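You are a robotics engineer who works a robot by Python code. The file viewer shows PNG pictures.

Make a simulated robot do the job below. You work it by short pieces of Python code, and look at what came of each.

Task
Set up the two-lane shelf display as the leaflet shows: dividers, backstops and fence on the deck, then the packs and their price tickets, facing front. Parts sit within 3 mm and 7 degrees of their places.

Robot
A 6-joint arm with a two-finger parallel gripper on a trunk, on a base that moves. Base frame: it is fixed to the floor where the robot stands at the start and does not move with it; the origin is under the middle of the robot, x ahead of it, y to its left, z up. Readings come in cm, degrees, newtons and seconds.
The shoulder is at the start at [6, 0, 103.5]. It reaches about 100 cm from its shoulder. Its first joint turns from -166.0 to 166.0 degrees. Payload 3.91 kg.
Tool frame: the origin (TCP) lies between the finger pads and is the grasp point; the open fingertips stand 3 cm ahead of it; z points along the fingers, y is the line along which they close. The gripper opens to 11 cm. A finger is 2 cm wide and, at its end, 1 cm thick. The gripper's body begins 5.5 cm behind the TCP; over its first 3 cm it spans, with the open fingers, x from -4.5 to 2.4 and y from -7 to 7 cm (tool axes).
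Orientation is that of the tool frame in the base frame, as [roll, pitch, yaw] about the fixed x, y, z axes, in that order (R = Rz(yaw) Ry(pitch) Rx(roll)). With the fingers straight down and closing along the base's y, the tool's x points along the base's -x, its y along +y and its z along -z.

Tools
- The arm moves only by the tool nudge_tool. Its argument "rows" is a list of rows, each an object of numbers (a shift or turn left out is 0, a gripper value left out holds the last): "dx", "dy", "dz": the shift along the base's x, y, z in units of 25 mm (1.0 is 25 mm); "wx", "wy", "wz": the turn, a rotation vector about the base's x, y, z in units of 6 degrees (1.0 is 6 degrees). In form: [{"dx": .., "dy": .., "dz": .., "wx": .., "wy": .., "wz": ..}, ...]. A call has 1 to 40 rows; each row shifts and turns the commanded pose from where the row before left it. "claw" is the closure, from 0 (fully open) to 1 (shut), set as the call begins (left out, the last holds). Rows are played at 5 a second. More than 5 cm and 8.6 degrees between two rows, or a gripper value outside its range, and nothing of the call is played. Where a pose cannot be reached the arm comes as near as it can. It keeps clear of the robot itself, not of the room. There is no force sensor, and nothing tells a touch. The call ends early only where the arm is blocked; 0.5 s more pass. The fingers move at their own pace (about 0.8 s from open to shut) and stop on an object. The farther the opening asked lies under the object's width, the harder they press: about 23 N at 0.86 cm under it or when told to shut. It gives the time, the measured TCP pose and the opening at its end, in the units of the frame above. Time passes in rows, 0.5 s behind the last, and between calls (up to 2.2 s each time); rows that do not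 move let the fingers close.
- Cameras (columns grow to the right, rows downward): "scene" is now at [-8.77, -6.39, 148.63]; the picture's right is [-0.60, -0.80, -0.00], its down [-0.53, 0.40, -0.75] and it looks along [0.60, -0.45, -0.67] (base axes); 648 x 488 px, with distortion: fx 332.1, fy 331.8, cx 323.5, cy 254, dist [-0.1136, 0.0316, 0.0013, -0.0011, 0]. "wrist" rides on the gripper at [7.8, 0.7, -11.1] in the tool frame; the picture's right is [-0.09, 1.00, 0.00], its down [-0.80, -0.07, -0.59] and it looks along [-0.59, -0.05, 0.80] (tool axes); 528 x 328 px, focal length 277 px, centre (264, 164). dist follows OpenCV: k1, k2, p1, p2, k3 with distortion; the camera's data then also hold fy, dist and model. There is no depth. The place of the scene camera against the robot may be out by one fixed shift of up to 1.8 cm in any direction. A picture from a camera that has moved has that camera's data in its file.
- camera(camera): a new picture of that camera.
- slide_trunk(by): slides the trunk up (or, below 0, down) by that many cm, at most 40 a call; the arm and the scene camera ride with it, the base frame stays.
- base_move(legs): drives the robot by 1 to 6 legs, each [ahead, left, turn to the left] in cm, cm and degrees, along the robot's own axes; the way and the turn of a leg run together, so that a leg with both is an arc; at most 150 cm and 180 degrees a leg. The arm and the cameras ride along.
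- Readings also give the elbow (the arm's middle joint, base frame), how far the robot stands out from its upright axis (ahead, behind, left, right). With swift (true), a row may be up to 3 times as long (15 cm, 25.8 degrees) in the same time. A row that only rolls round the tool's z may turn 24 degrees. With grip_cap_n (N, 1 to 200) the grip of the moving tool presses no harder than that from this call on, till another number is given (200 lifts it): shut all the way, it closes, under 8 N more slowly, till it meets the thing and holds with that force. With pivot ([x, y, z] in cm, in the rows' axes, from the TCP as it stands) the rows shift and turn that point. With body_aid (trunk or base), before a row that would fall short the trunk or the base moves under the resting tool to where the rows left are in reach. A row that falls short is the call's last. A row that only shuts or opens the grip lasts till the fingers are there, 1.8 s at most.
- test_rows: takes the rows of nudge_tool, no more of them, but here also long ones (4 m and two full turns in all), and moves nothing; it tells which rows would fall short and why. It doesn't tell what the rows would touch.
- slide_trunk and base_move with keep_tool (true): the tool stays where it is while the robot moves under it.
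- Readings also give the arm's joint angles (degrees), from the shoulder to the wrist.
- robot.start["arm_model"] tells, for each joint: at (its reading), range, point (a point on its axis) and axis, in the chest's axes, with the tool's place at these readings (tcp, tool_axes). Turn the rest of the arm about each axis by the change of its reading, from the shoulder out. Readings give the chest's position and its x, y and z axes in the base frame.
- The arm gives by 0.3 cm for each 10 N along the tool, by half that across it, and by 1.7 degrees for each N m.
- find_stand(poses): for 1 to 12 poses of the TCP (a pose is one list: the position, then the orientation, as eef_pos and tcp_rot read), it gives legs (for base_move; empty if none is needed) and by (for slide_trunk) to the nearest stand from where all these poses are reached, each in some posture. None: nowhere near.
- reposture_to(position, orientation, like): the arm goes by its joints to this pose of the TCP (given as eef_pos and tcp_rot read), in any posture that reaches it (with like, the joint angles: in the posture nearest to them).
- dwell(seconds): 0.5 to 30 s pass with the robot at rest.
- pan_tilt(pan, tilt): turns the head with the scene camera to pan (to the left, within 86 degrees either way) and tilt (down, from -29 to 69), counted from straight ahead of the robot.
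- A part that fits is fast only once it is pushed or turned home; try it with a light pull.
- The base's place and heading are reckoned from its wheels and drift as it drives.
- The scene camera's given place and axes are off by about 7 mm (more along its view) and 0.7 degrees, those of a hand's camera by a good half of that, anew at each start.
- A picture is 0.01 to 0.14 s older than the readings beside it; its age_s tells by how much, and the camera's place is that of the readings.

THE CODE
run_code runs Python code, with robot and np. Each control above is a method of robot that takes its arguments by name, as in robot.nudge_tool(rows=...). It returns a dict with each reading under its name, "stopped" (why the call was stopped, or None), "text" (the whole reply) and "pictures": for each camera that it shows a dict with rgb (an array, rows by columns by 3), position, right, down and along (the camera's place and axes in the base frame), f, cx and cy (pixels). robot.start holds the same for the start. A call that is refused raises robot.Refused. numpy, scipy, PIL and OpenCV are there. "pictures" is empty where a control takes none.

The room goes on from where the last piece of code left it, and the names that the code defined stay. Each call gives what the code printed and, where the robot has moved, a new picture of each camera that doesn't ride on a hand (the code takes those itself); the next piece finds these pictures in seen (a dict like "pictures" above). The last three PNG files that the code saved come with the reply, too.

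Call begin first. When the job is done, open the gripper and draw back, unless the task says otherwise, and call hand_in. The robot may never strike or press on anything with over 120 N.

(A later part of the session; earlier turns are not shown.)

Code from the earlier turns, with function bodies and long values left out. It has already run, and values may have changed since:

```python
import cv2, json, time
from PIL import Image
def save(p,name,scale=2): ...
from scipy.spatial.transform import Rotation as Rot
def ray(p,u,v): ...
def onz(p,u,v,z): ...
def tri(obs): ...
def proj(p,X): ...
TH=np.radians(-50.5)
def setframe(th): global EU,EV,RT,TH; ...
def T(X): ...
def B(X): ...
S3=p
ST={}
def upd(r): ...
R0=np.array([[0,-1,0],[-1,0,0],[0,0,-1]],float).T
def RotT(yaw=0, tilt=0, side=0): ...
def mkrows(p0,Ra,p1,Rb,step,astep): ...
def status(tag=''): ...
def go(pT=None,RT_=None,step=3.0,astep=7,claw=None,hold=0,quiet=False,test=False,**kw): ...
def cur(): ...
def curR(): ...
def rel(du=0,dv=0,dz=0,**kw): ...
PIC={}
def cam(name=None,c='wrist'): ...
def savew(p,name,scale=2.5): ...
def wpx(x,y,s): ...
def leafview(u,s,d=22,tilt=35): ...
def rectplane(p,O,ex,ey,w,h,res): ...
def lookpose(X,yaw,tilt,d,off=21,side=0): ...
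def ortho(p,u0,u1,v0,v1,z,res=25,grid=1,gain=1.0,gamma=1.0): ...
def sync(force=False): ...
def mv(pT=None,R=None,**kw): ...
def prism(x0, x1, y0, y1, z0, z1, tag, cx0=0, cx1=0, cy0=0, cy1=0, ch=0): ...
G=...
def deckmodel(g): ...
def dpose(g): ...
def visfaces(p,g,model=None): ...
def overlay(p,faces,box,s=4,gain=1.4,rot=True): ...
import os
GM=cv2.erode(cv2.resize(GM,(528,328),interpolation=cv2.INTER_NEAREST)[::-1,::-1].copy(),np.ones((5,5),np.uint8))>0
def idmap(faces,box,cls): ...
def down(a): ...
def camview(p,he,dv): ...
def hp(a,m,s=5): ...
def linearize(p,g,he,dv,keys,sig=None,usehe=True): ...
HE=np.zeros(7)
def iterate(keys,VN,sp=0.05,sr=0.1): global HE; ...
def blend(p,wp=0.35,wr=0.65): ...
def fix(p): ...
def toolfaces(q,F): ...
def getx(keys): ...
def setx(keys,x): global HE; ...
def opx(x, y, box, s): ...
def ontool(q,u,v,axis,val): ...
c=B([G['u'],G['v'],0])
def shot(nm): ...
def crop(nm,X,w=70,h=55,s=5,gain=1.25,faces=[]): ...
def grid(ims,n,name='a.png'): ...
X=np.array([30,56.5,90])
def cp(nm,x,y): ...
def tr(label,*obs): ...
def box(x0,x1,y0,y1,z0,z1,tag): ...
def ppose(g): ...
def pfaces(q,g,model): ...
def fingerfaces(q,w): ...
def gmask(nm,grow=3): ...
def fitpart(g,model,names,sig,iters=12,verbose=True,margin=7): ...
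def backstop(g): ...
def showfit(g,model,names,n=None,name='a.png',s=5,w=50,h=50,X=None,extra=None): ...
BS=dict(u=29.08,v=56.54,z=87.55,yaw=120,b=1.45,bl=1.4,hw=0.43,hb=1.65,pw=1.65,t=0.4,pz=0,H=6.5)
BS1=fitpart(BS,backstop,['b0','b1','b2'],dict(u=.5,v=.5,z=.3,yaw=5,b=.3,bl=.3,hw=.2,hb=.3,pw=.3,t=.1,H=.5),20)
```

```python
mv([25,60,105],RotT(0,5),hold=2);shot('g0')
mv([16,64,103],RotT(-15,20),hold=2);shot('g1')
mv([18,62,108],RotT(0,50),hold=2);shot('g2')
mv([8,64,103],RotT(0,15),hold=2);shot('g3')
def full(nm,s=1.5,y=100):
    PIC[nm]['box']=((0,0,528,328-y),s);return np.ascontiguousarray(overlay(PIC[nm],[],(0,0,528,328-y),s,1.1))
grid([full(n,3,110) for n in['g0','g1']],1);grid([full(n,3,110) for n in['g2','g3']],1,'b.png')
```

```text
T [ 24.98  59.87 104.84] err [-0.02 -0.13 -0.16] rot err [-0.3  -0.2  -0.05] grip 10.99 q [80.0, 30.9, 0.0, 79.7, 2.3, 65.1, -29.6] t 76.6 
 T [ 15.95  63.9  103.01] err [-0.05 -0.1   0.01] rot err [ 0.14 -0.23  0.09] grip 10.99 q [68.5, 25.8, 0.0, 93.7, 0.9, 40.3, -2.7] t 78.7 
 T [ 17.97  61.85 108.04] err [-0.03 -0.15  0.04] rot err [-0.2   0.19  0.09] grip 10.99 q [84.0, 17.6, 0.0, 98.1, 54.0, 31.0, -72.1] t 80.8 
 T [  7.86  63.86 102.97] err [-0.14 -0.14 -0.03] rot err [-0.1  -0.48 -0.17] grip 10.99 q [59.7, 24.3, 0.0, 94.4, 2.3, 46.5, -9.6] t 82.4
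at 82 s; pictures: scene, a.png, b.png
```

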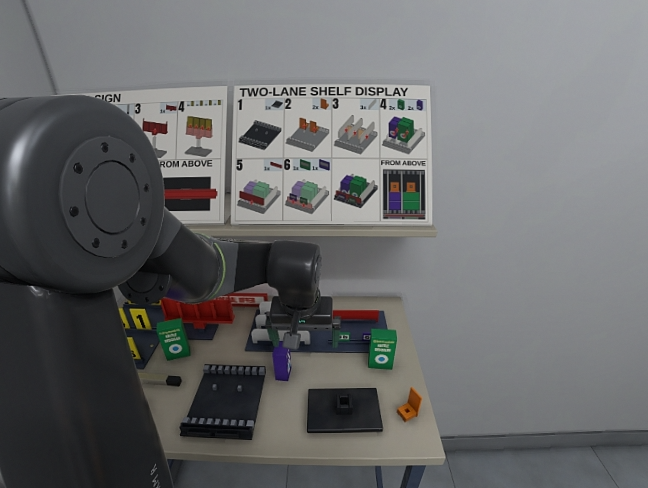

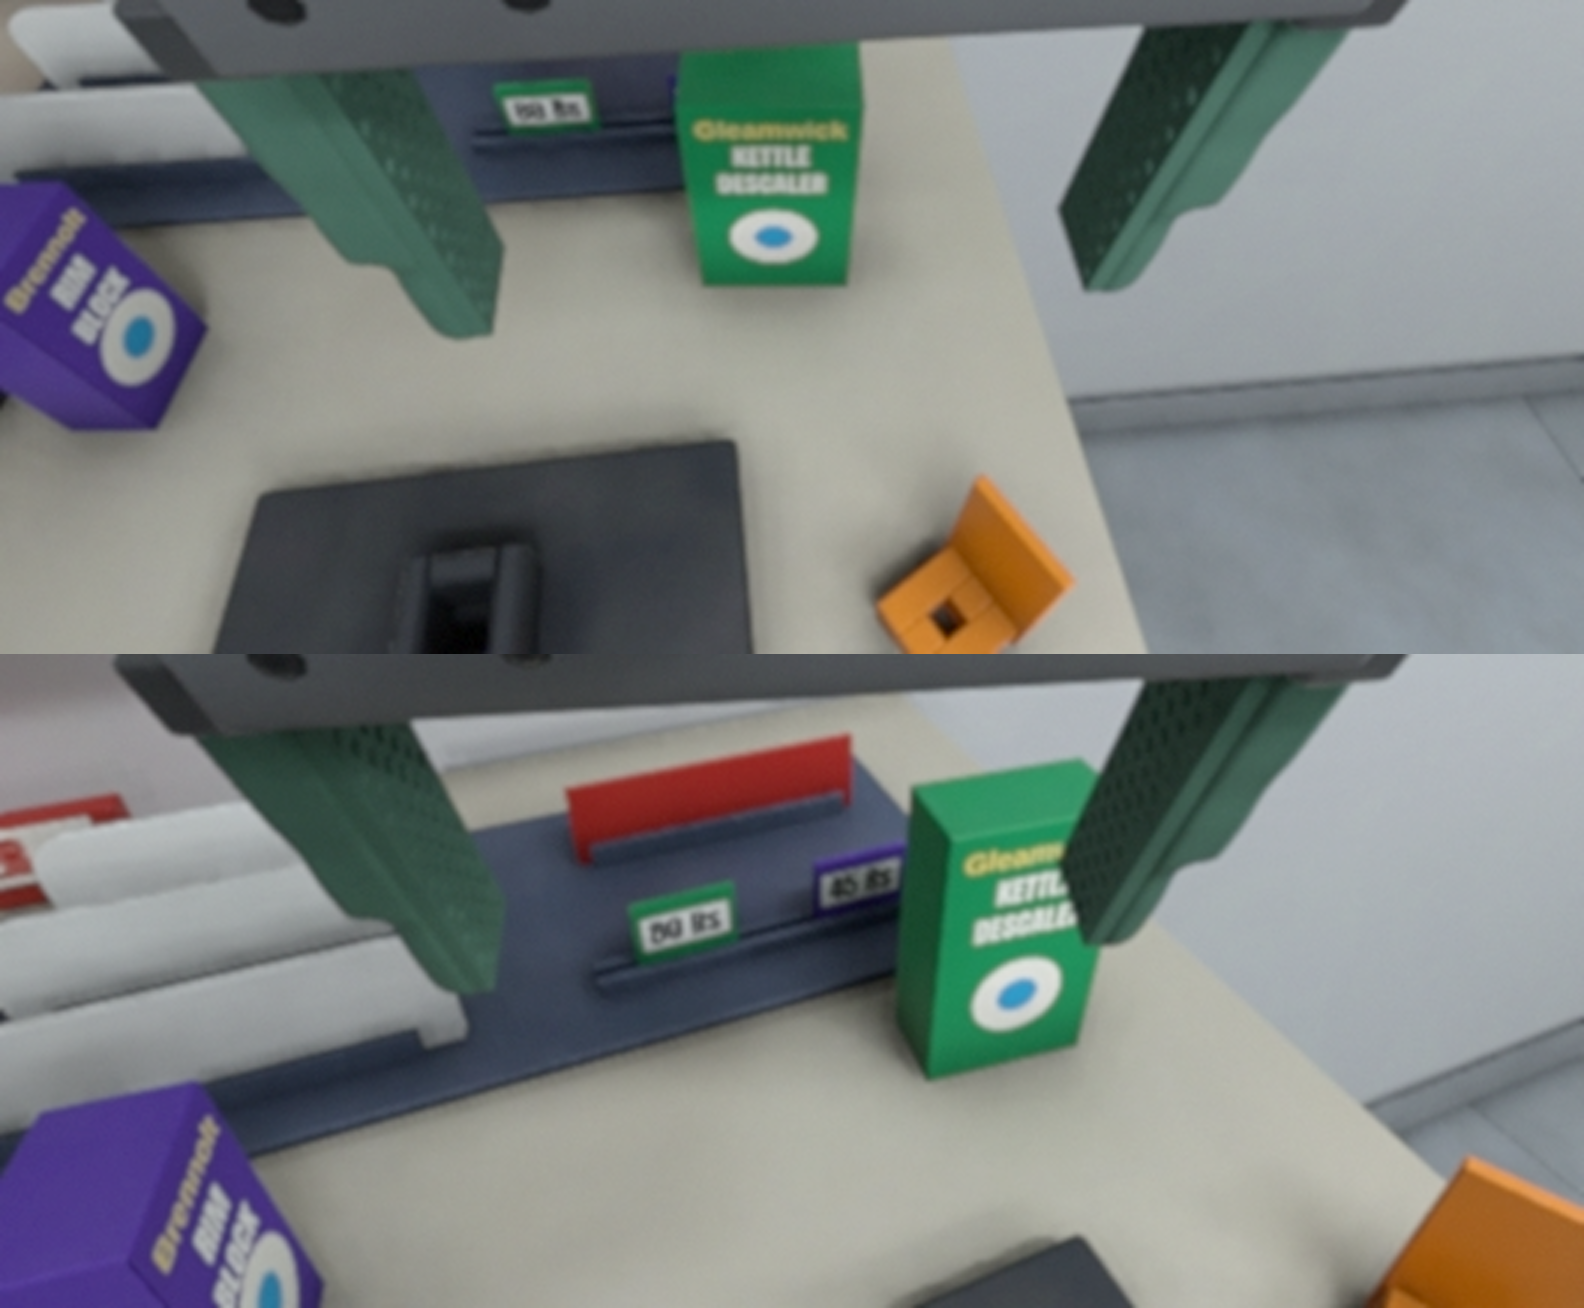

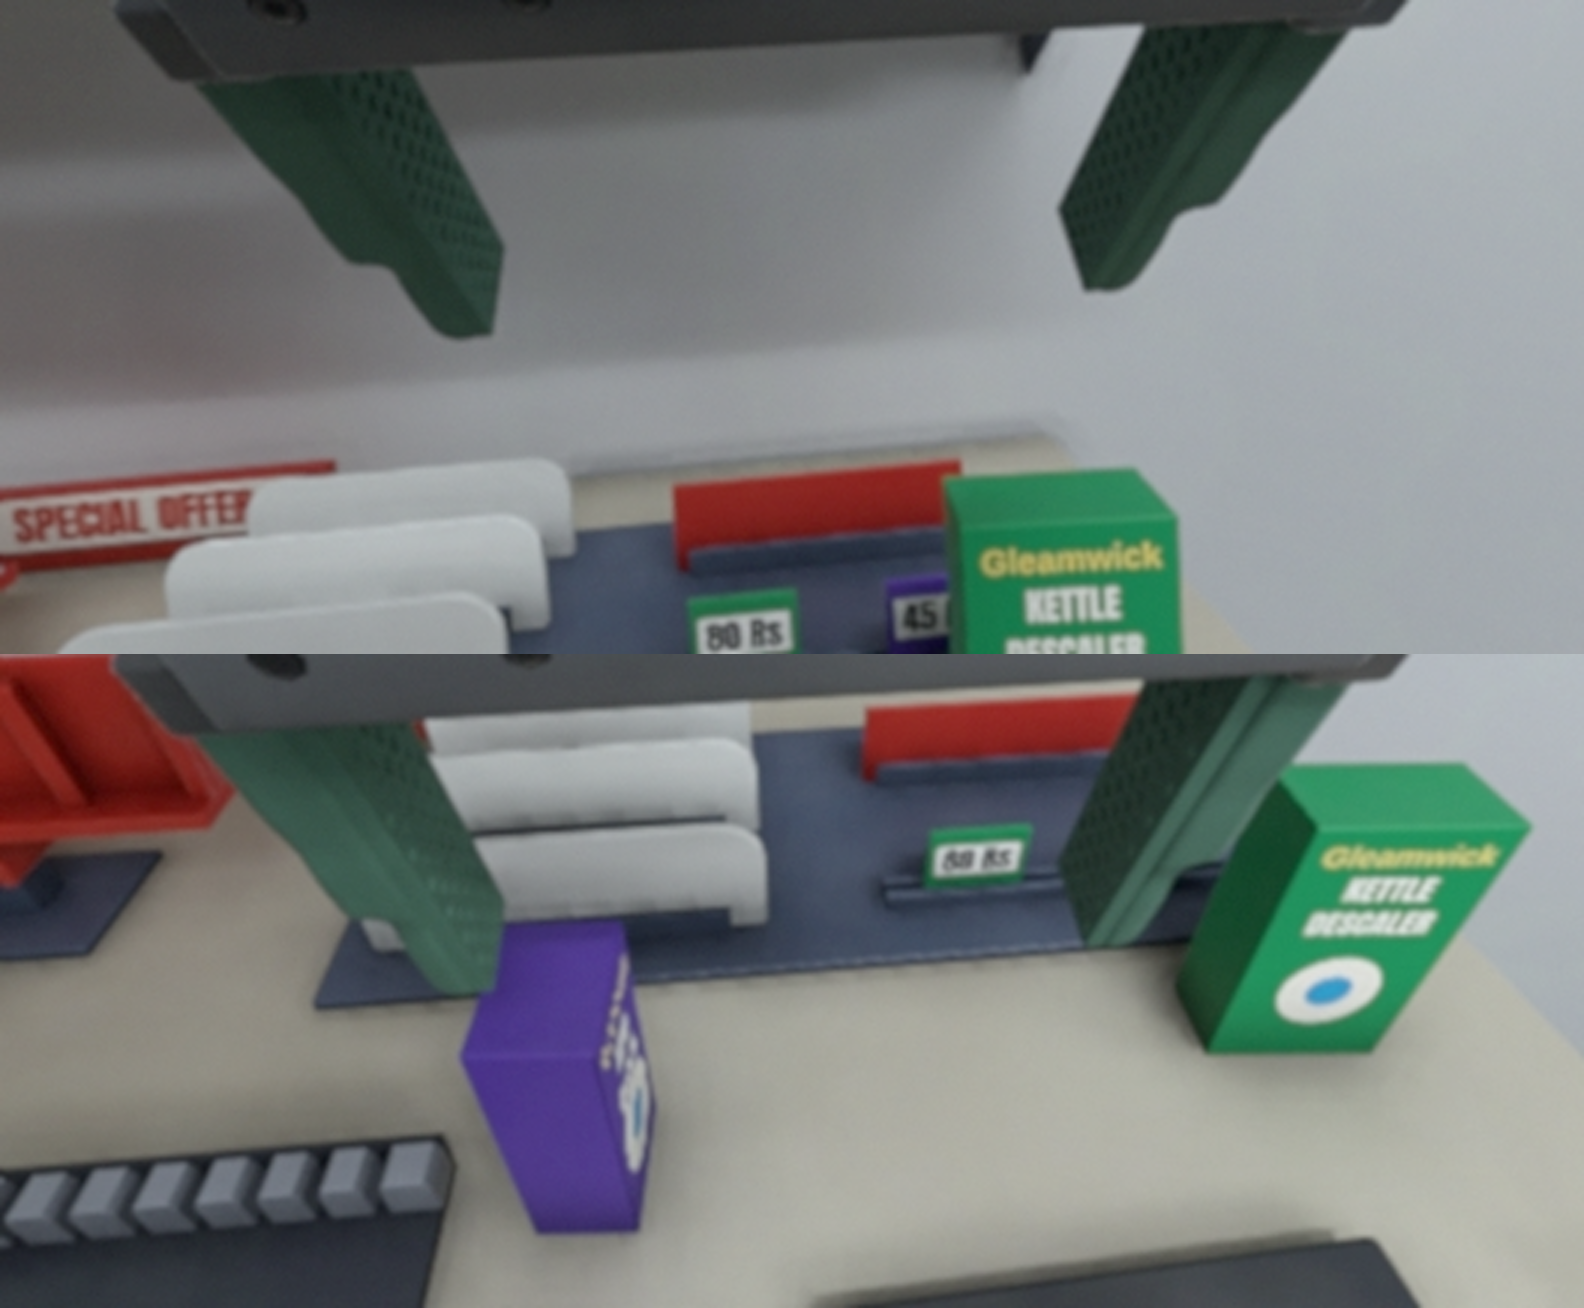

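```python
o=654
tr('fence TL',('g1',567,790-o),('g2',674,485),('g3',865,711-o))
tr('fence TR',('g1',850,735-o),('g2',961,461))
tr('fence BL',('g1',579,863-o),('g2',678,569),('g3',863,780-o))
tr('tickG TL',('g0',495,85),('g1',629,903-o),('g2',688,599),('g3',930,831-o))
tr('tickG TR',('g0',592,80),('g1',733,882-o),('g2',798,590),('g3',1033,825-o))
tr('tickG BL',('g0',507,132),('g1',641,962-o),('g3',925,889-o))
tr('tickP TL',('g1',812,862-o),('g2',887,579))
tr('div1 BR',('g1',468,1037-o),('g3',767,922-o))
tr('green BL',('g0',703,285),('g1',929,1079-o),('g3',1207,1052-o))
tr('green BR',('g0',847,284),('g1',1076,1044-o),('g3',1373,1051-o))
tr('green TL',('g0',677,110),('g1',947,840-o),('g2',962,525),('g3',1318,828-o))
tr('green TR',('g0',864,108),('g2',1177,516),('g3',1532,827-o))
tr('green TLb',('g1',912,788-o),('g2',945,479),('g3',1279,769-o))
tr('purple B',('g0',158,429),('g3',638,1231-o))
tr('purple T',('g0',63,184),('g1',198,1082-o),('g3',624,922-o))
def pack(g): return [box(-g['w']/2,g['w']/2,-g['d']/2,g['d']/2,0,g['H'],'K')]
```

```text
fence TL [13.03 84.87 92.35] [0.08 0.17 0.21]
fence TR [26.13 84.87 92.43] [0.04 0.04]
fence BL [12.98 84.51 88.74] [0.03 0.09 0.12]
tickG TL [14.21 76.98 91.8 ] [0.12 0.1  0.13 0.13]
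tickG TR [18.12 76.99 91.73] [0.11 0.05 0.13 0.09]
tickG BL [14.2  76.63 89.19] [0.04 0.16 0.17]
tickP TL [21.28 77.1  91.83] [0.07 0.07]
div1 BR [ 7.9  76.31 88.14] [0.05 0.05]
green BL [22.36 69.14 87.82] [0.05 0.1  0.05]
green BR [27.95 68.73 87.75] [0.02 0.08 0.05]
green TL [22.22 69.11 97.74] [0.21 0.12 0.2  0.09]
green TR [27.82 68.58 97.76] [0.13 0.18 0.1 ]
green TLb [22.27 71.37 98.08] [0.1  0.1  0.13]
purple B [ 3.43 65.01 87.5 ] [0.01 0.01]
purple T [ 3.92 68.86 96.19] [0.04 0.07 0.03]
at 82 s; pictures: none, as the robot has not moved
```

```python
mv([-10,56,108],RotT(0,5));
mv([-22,58,107],RotT(0,10),hold=2);shot('h0')
mv([-26,56,106],RotT(45,0),hold=2);shot('h1')
mv([-24,52,108],RotT(80,-5),hold=2);shot('h2')
mv([-33,58,104],RotT(60,-5),hold=2);shot('h3')
grid([full(n,3,110) for n in['h0','h1']],1);grid([full(n,3,110) for n in['h2','h3']],1,'b.png')
```

```text
T [-10.    55.97 107.86] err [ 0.   -0.03 -0.14] rot err [ 0.1  -0.1  -0.15] grip 10.99 q [33.0, 12.9, 0.0, 99.6, -2.0, 62.8, 19.3] t 84.7 
 T [-22.08  57.92 106.84] err [-0.08 -0.08 -0.16] rot err [-0.1  -0.1  -0.35] grip 10.99 q [17.0, 18.5, 0.0, 95.8, -6.7, 57.7, 37.8] t 86.5 
 T [-26.13  55.99 105.88] err [-0.13 -0.01 -0.12] rot err [-0.07  0.07  0.16] grip 10.99 q [13.8, 22.6, 0.0, 90.3, 0.0, 67.0, -7.7] t 88.4 
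 T [-23.88  51.96 107.86] err [ 0.12 -0.04 -0.14] rot err [ 0.15  0.28 -0.03] grip 10.99 q [11.0, 17.2, 0.0, 94.5, -3.2, 71.9, -38.5] t 90.3 
 T [-33.13  58.06 103.91] err [-0.13  0.06 -0.09] rot err [-0.04  0.14  0.05] grip 10.99 q [8.1, 32.4, 0.0, 79.8, -1.4, 72.5, -16.3] t 92.3
at 92 s; pictures: scene, a.png, b.png
```

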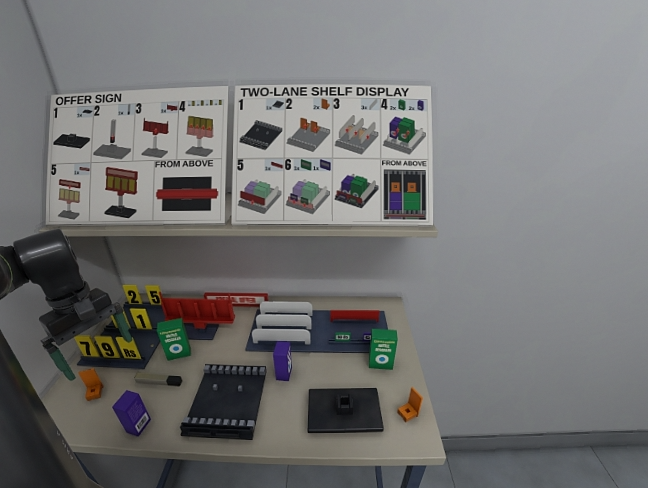

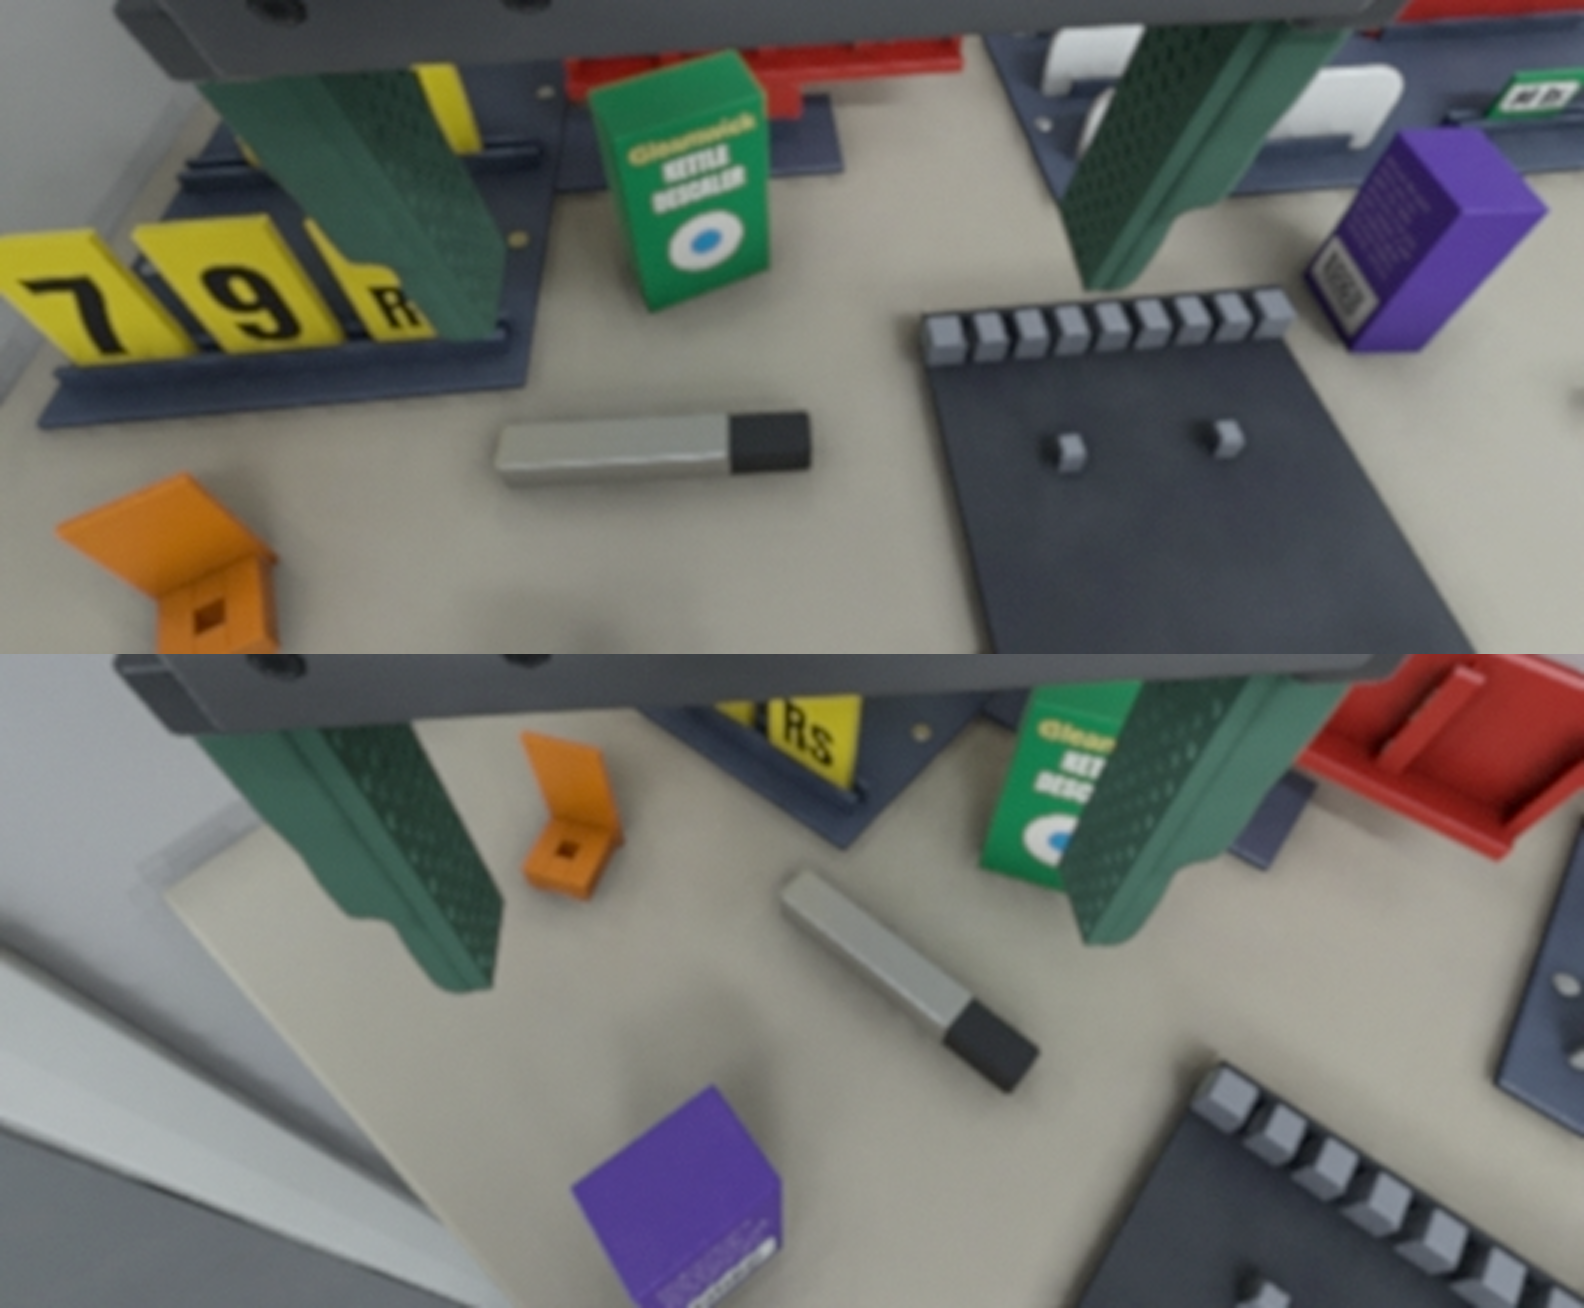

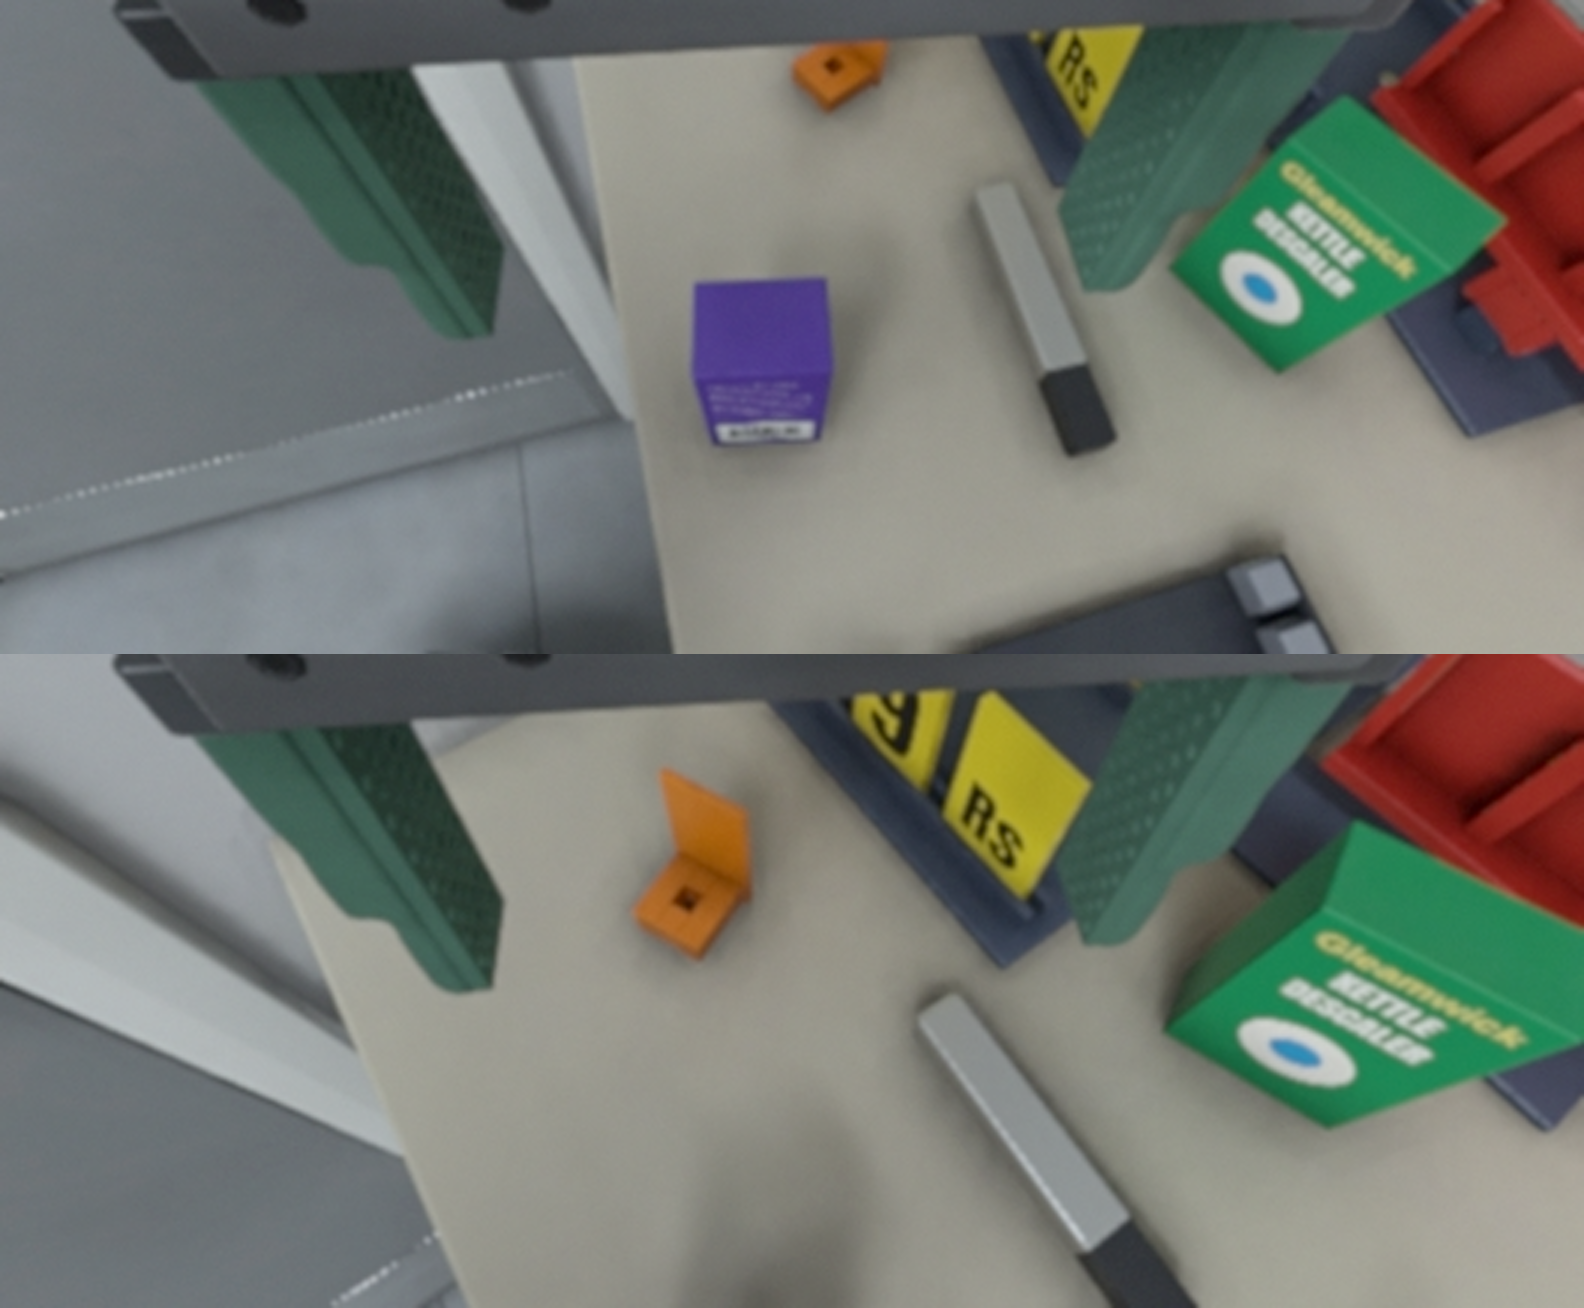

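```python
tr('hole2',('h0',209,616),('h1',567,849-o),('h2',833,66),('h3',686,899-o))
a=tr('plate L',('h0',57,527),('h1',522,735-o),('h3',662,772-o));b=tr('plate R',('h0',188,475),('h1',600,746-o),('h3',746,812-o))
tr('table FL',('h1',163,888-o),('d1',0,0)) if 0 else print('table FL',T(onz(*cp('h1',163,888-o),87.6)))
g2a=tr('g2 BL',('h0',650,310),('h1',979,865-o),('h2',1170,267),('h3',1163,1027-o));g2b=tr('g2 BR',('h0',771,269),('h2',1279,374),('h3',1329,1130-o))
tr('g2 TLb',('h0',588,92),('h2',1344,95),('h3',1355,822-o))
p2a=tr('p2 a',('h1',571,1188-o),('h2',696,283));p2b=tr('p2 b',('h1',714,1085-o),('h2',826,279))
p2c=tr('p2 c',('h1',782,1246-o),('h2',820,441))
print(np.degrees(np.arctan2(*(b-a)[1::-1])),np.degrees(np.arctan2(*(g2b-g2a)[1::-1])),np.degrees(np.arctan2(*(p2b-p2a)[1::-1])))
```

```text
hole2 [-39.7   58.43  89.48] [0.05 0.04 0.07 0.04]
plate L [-41.52  59.19  94.44] [0.06 0.06 0.03]
plate R [-38.95  60.6   94.27] [0.11 0.11 0.03]
table FL [-52.14  47.    87.6 ]
g2 BL [-27.09  69.55  87.98] [0.08 0.05 0.03 0.02]
g2 BR [-21.84  71.28  88.15] [0.07 0.05 0.04]
g2 TLb [-28.11  71.91  97.98] [0.02 0.01 0.02]
p2 a [-28.1   50.12  95.28] [0.02 0.02]
p2 b [-27.06  54.11  95.64] [0.02 0.02]
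p2 c [-24.2   53.49  86.86] [0.02 0.02]
28.737468671407367 18.24253015002924 75.41023559061499
at 92 s; pictures: none, as the robot has not moved
```

```python
sg=dict(u=.5,v=.5,z=.3,yaw=5,w=.3,d=.3,H=.5)
G1=fitpart(dict(u=25.2,v=70.3,z=87.7,yaw=-4.5,w=5.6,d=2.9,H=10),pack,['g0','g1','g3','d2'],sg,15)
G2=fitpart(dict(u=-24.9,v=71.8,z=87.7,yaw=18,w=5.6,d=2.9,H=10),pack,['h0','h2','h3','c4'],sg,15)
P1=fitpart(dict(u=2.1,v=67,z=87.7,yaw=86,w=4,d=3,H=8.3),pack,['g3','h0','c7','c6','c1'],sg,15)
P2=fitpart(dict(u=-26.1,v=51.7,z=87.7,yaw=-104.6,w=4,d=3,H=8.3),pack,['h1','h2','c1','c3'],sg,15)
BS2=fitpart(dict(BS1,u=-39.6,v=58.4,yaw=-151),backstop,['h0','h1','h3'],dict(u=.5,v=.5,z=.3,yaw=5),15)
showfit(G1,pack,['g0','g1','g3','d2'],s=2.6,w=75,h=65);showfit(G2,pack,['h0','h2','h3','c4'],s=2.6,w=75,h=65,name='b.png')
showfit(P1,pack,['g3','h0','c7','c6'],s=2.6,w=75,h=65,name='c.png');showfit(P2,pack,['h1','h2','c1','c3'],s=2.6,w=75,h=65,name='d.png')
Image.fromarray(np.vstack([np.array(Image.open(n+'.png')) for n in'abcd'])).save('a.png');
for n in 'bcd':os.remove(n+'.png')
```

```text
res [19.6 20.  19.3 20.5] u=25.20(0.01) v=70.37(0.02) z=87.79(0.04) yaw=-5.00(0.19) w=5.63(0.01) d=2.95(0.02) H=9.85(0.03) last 0.2
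res [18.6 19.2 17.9 17.6] u=-24.96(0.01) v=71.71(0.03) z=89.16(0.04) yaw=21.17(0.21) w=5.62(0.01) d=2.80(0.02) H=8.80(0.03) last 2.6
res [9.7 6.7 5.9 7.7 3.9] u=2.26(0.01) v=66.77(0.01) z=87.97(0.03) yaw=85.84(0.18) w=3.94(0.02) d=2.90(0.01) H=8.32(0.03) last 0.3
res [ 6.1  9.1 11.6 13. ] u=-26.05(0.02) v=51.77(0.01) z=87.58(0.08) yaw=-102.59(0.39) w=4.03(0.02) d=2.84(0.03) H=8.44(0.08) last 0.3
res [4.1 4.4 4.6] u=-39.64(0.03) v=58.44(0.02) z=88.44(0.05) yaw=-156.92(0.34) last 0.2
at 92 s; pictures: a.png
```

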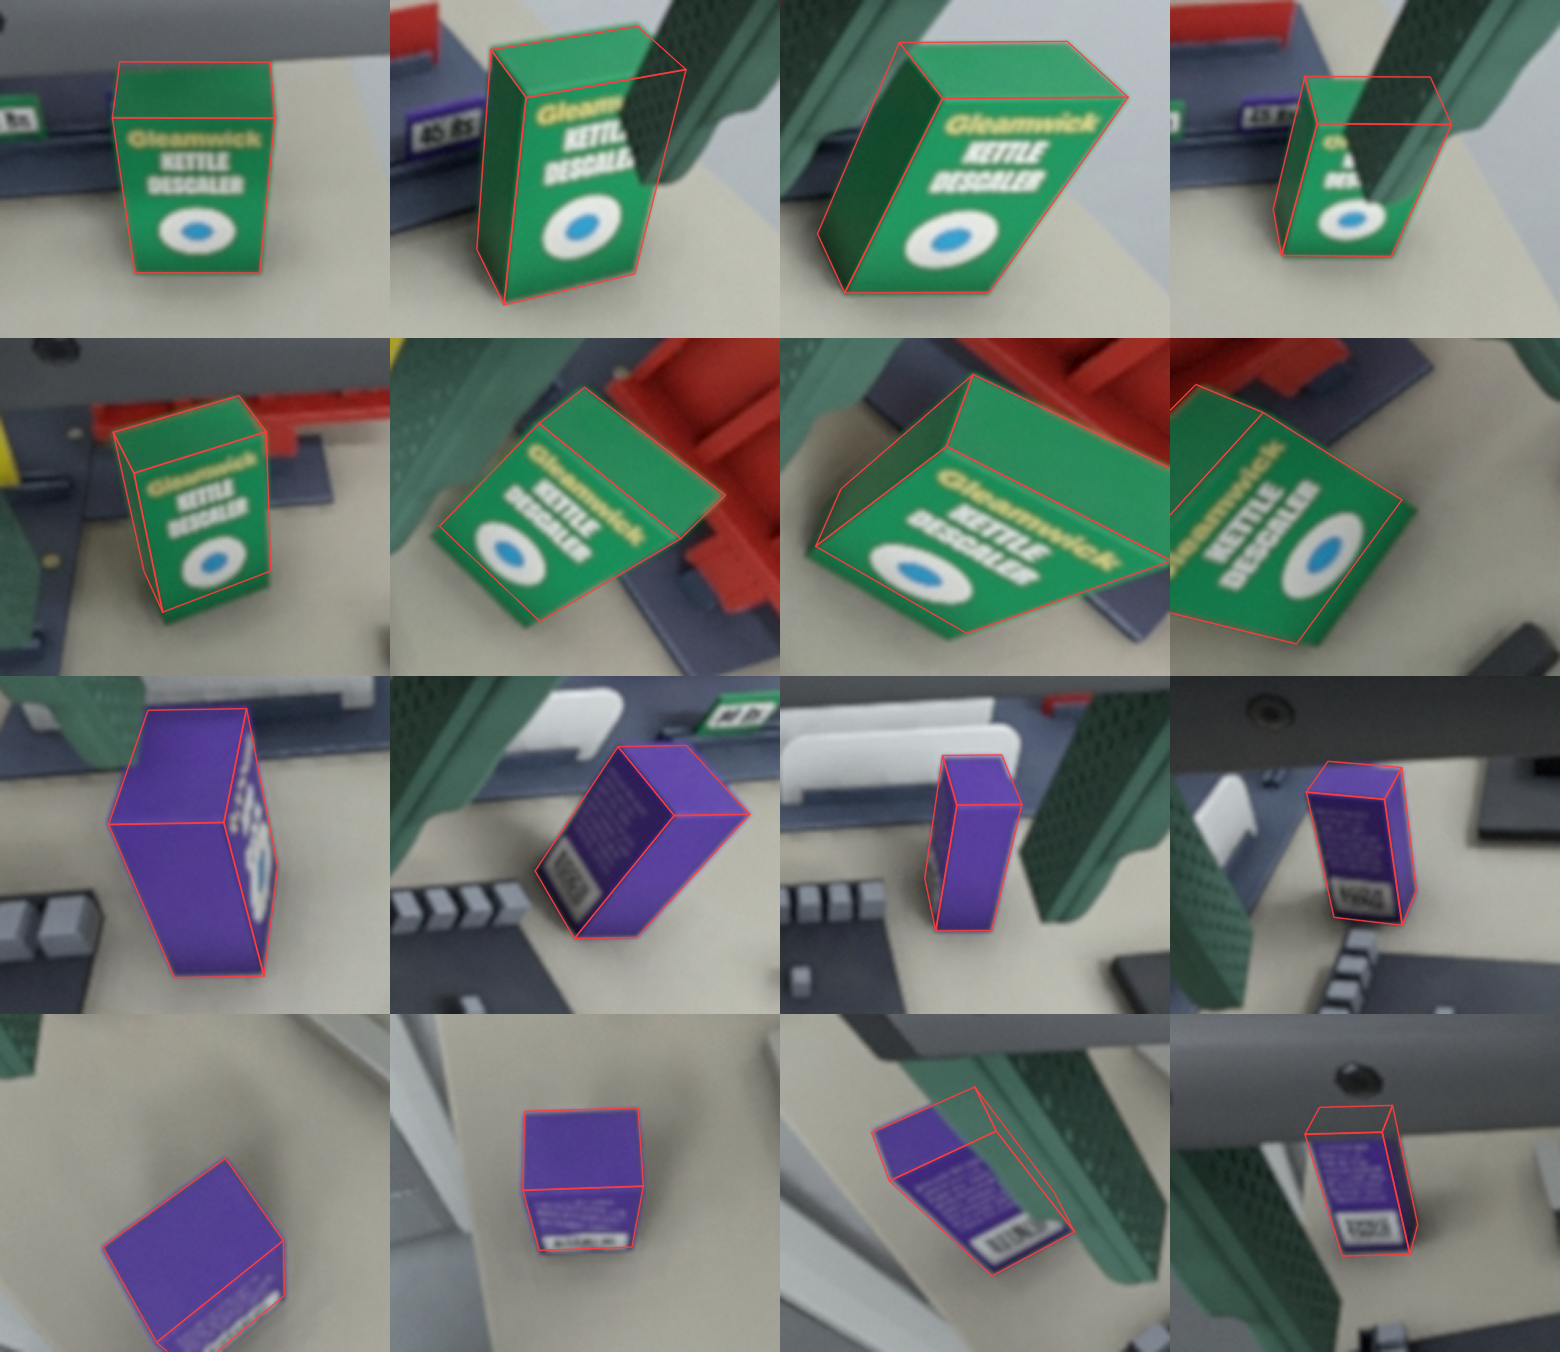

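```python
def claw(w): return float(np.clip(1-w/11,0,1))
def partpt(g,X):
    Rm,t=ppose(g);return T(Rm@np.array(X,float)+t)
mv([-20,55,110],RotT(30,0));mv([20,55,108],RotT(30,0),claw=claw(3.0))
pc=partpt(BS1,[0,-1.55,0]);print(pc)
mv([pc[0],pc[1],101],RotT(BS1['yaw']-90,0));mv([pc[0],pc[1],98],hold=2,step=1.5)
q=shot('k0')
g=fitpart(BS1,backstop,['k0'],dict(u=.3,v=.3,z=.05,yaw=2),8)
showfit(g,backstop,['k0'],s=6,w=90,h=70,extra=lambda q:fingerfaces(q,ST['r']['grip_width']))
```

```text
T [-19.94  55.13 109.97] err [ 0.06  0.13 -0.03] rot err [ 0.07  0.27 -0.14] grip 10.99 q [19.9, 15.7, 0.0, 92.0, 0.2, 72.2, 1.5] t 94.3 
 T [ 19.9   55.01 107.99] err [-0.1   0.01 -0.01] rot err [-0.19  0.12 -0.14] grip 2.98 q [76.7, 22.6, 0.0, 86.6, 0.0, 71.0, -55.2] t 98.2 
[30.4  57.35 88.09]
 T [ 30.36  57.18 100.98] err [-0.05 -0.17 -0.02] rot err [-0.15  0.26 -0.36] grip 2.98 q [86.1, 36.8, 0.0, 77.5, 0.1, 65.8, -64.7] t 99.7 
 T [30.53 57.14 97.96] err [ 0.12 -0.22 -0.04] rot err [-0.17  0.1  -0.33] grip 2.98 q [86.0, 39.0, 0.0, 79.2, 0.0, 61.9, -64.5] t 100.5 
res [5.] u=29.01(0.01) v=56.41(0.02) z=88.10(0.04) yaw=119.49(0.34) last 0.1
at 101 s; pictures: scene, a.png
```

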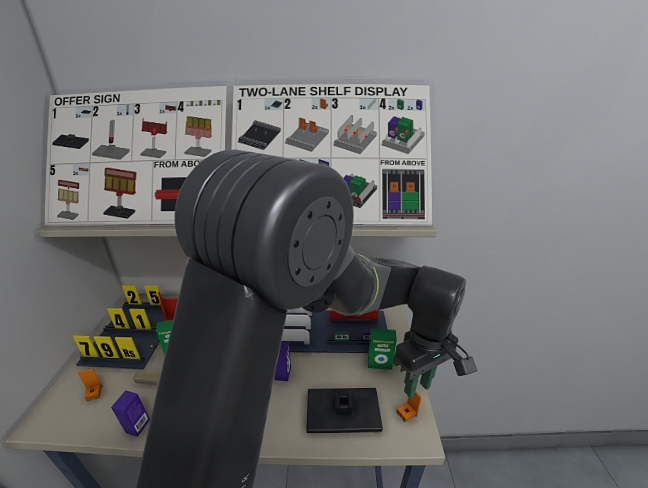

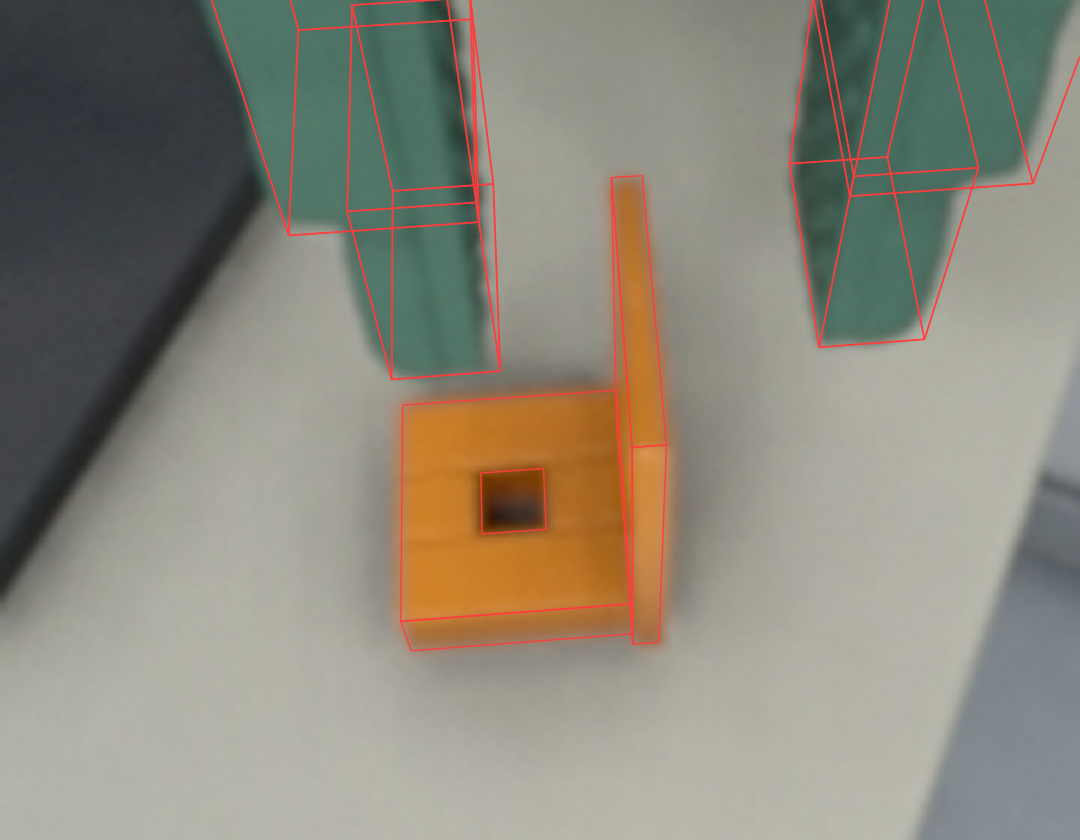

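```python
def intool(q,g):
    Rm,t=ppose(g);return q['R_'].T@(t-q['t_']),q['R_'].T@Rm
def fromtool(q,g,tR):
    g=dict(g);t=T(q['R_']@tR[0]+q['t_']);e=Rot.from_matrix(RT.T@q['R_']@tR[1]).as_euler('xyz',degrees=True)
    g.update(u=t[0],v=t[1],z=t[2],rx=e[0],ry=e[1],yaw=e[2]);return g
pc=partpt(g,[0,-1.55,0])
mv([pc[0],pc[1],94.6],RotT(29.8,0),step=1,hold=2);q=shot('k1')
g1=fitpart(g,backstop,['k1'],dict(u=.3,v=.3,z=.05,yaw=2),8);print(intool(q,g1)[0])
go(claw=1,hold=5);q=shot('k2')
g2=fitpart(g1,backstop,['k2'],dict(u=.3,v=.3,z=.05,yaw=2),8);IH=intool(q,g2);print(IH[0])
rel(dz=4,step=1,hold=2);q=shot('k3')
g3=fitpart(fromtool(q,g2,IH),backstop,['k3'],dict(u=.3,v=.3,z=.05,yaw=2),8);print(intool(q,g3)[0])
showfit(g3,backstop,['k3'],s=6,w=90,h=70)
```

```text
T [30.41 57.23 94.46] err [ 0.05  0.06 -0.14] rot err [-0.1   0.17  0.06] grip 2.98 q [86.1, 41.7, 0.0, 81.2, 0.0, 57.1, -64.6] t 102.0 
res [6.1] u=28.93(0.01) v=56.57(0.02) z=88.07(0.04) yaw=119.37(0.29) last 0.0
[-0.18  1.55  6.48]
 T [30.54 57.1  94.47] err [ 0.17 -0.07 -0.12] rot err [-0.14  0.25  0.06] grip 0.33 q [86.1, 41.7, 0.0, 81.1, 0.1, 57.3, -64.7] t 104.0 
res [6.5] u=28.91(0.02) v=56.45(0.02) z=88.08(0.04) yaw=119.52(0.47) last 0.0
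[-0.15  1.64  6.47]
 T [30.46 57.13 98.56] err [ 0.09 -0.05 -0.03] rot err [-0.14  0.25  0.06] grip 0.33 q [86.0, 38.5, 0.0, 79.1, 0.1, 62.6, -64.6] t 105.3 
res [7.9] u=28.86(0.02) v=56.50(0.02) z=92.09(0.04) yaw=119.74(0.41) last 0.1
[-0.19  1.64  6.5 ]
at 105 s; pictures: scene, a.png
```

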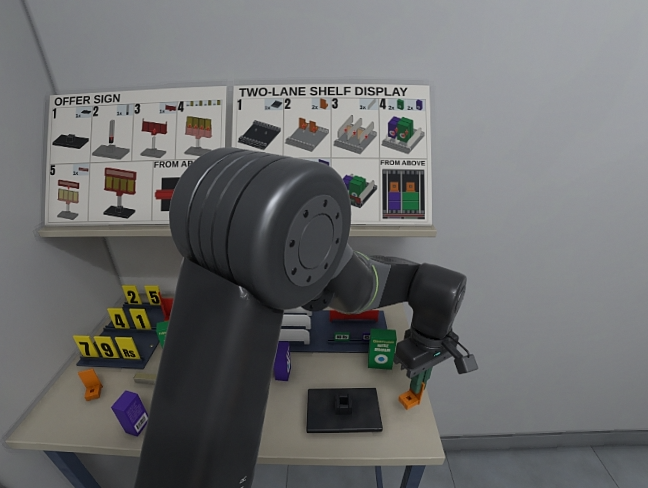

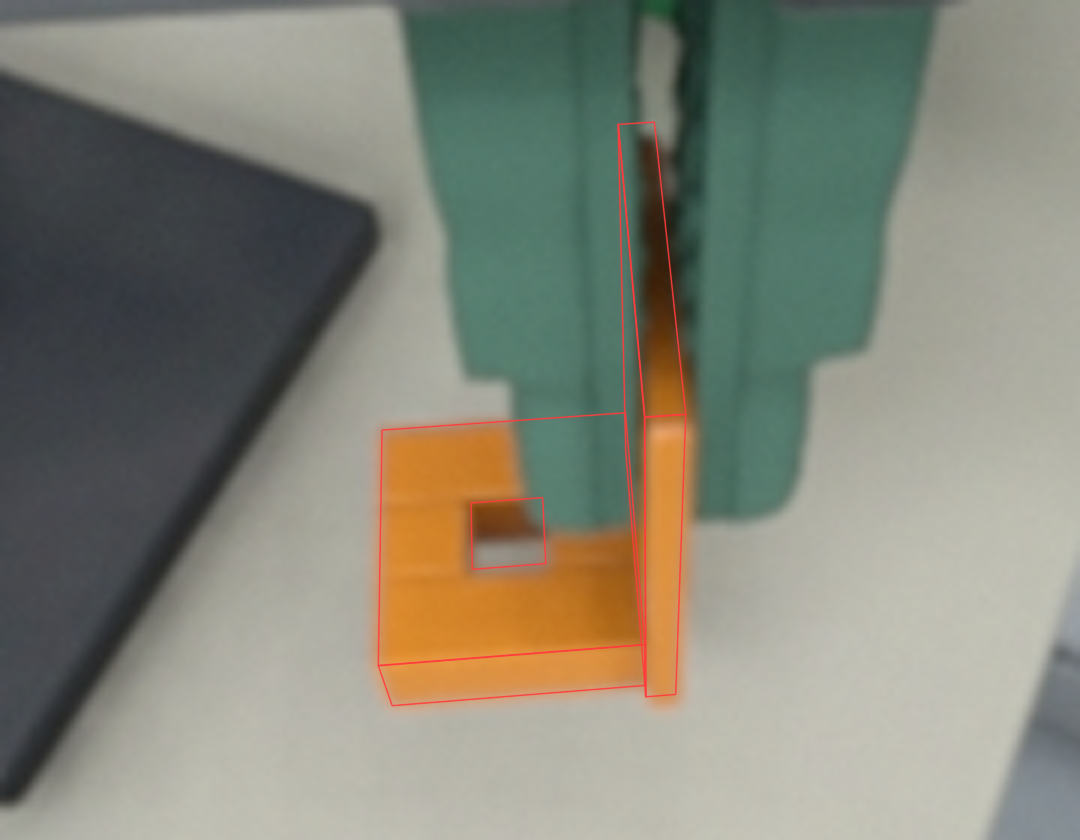

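```python
def deckpt(x,y,z): Rm,t=dpose(G);return T(Rm@np.array([x,y,z])+t)
def toolfor(IH,X,yaw,rx=0,ry=0):
    # tool pose (table frame) that puts the part at X with this yaw
    Rp=Rot.from_euler('xyz',[rx,ry,yaw],degrees=True).as_matrix();R=Rp@IH[1].T
    return np.array(X)-R@IH[0],R
GM0=GM.copy()
def locate(nm,mask=None,iters=12,sp=0.15,sr=0.25):
    global GM
    p=PIC[nm];GM=gmask(nm,5)
    if mask is not None:GM=GM&mask
    dv=np.zeros(6);s=np.array([sp]*3+[sr]*3);xp=dv
    for it in range(iters):
        x=dv;dv=x+(0.5 if it<iters-2 else 0)*(x-xp);xp=x
        res,_,_,J,dbg=linearize(p,G,HE,dv,[]);w=1/(1+(res/0.4)**2)/0.3**2/25
        H=J.T@(J*w[:,None])+np.diag(1/s**2);dv=dv+np.linalg.solve(H,J.T@(w*res)-dv/s**2)
    GM=GM0
    print(' locate',nm,'res %.2f'%res.std(),T(dv[:3]),T(dv[3:]),'sd',np.sqrt(np.diag(np.linalg.inv(H))))
    return camview(p,HE,dv)
def partmask(q,g,model,grow=7):
    m=np.ones((328,528),np.uint8)
    for t,uv in pfaces(q,g,model):cv2.fillConvexPoly(m,np.round(uv*16).astype(np.int32),0,8,4)
    return cv2.erode(m,np.ones((grow,grow),np.uint8))>0
def deckover(qq):
    return [f for f in visfaces(qq,G) if f[0][-1]=='t' and f[0][0]!='D']
IH=intool(q,g3)
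rel(dz=9);
peg=deckpt(G['pu2'],G['pv'],0)
pos,R=toolfor(IH,[peg[0],peg[1],93],0);print(pos,Rot.from_matrix(R@R0.T).as_euler('xyz',degrees=True))
mv([pos[0],pos[1]-3,107],R);mv(pos,R,hold=2,step=2)
q=shot('k4');g4=fitpart(fromtool(q,g3,IH),backstop,['k4'],dict(u=.3,v=.3,yaw=2,b=.1,bl=.1,hw=.1,pw=.1,t=.1),10);print(intool(q,g4)[0])
qq=locate('k4',partmask(q,g4,backstop));gd=fromtool(qq,g4,intool(q,g4));print('part-peg',gd['u']-peg[0],gd['v']-peg[1],gd['z'],gd['yaw'])
showfit(g4,backstop,['k4'],s=5,w=150,h=100,extra=lambda q:deckover(qq))
```

```text
T [ 30.57  57.18 107.52] err [ 0.21  0.   -0.07] rot err [-0.14  0.25  0.06] grip 0.33 q [86.1, 32.6, 0.0, 72.4, 0.0, 75.1, -64.6] t 106.4 
[-6.82 59.59 99.49] [ -0.    0.2 -89.9]
 T [ -6.79  56.58 107.16] err [ 0.04 -0.01  0.16] rot err [-0.2  -0.1   0.36] grip 0.33 q [38.7, 16.1, 0.0, 96.9, -0.1, 67.1, 102.2] t 110.8 
 T [-6.73 59.7  99.55] err [0.09 0.11 0.06] rot err [-0.3  -0.1  -0.14] grip 0.33 q [39.8, 26.0, 0.0, 98.0, -0.1, 56.1, 101.6] t 112.3 
res [8.2] u=-6.58(0.01) v=61.34(0.01) yaw=-0.32(0.48) b=1.37(0.01) bl=1.32(0.01) hw=0.34(0.02) pw=1.57(0.04) t=0.47(0.03) last 0.0
[-0.2   1.71  6.5 ]
 locate k4 res 0.58 [0.07 0.12 0.04] [-0.37  0.19 -0.11] sd [0.01 0.02 0.01 0.09 0.07 0.03]
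part-peg 0.10724945772632122 0.16752437703797796 93.04861911873724 -0.43660367587850124
at 112 s; pictures: scene, a.png
```

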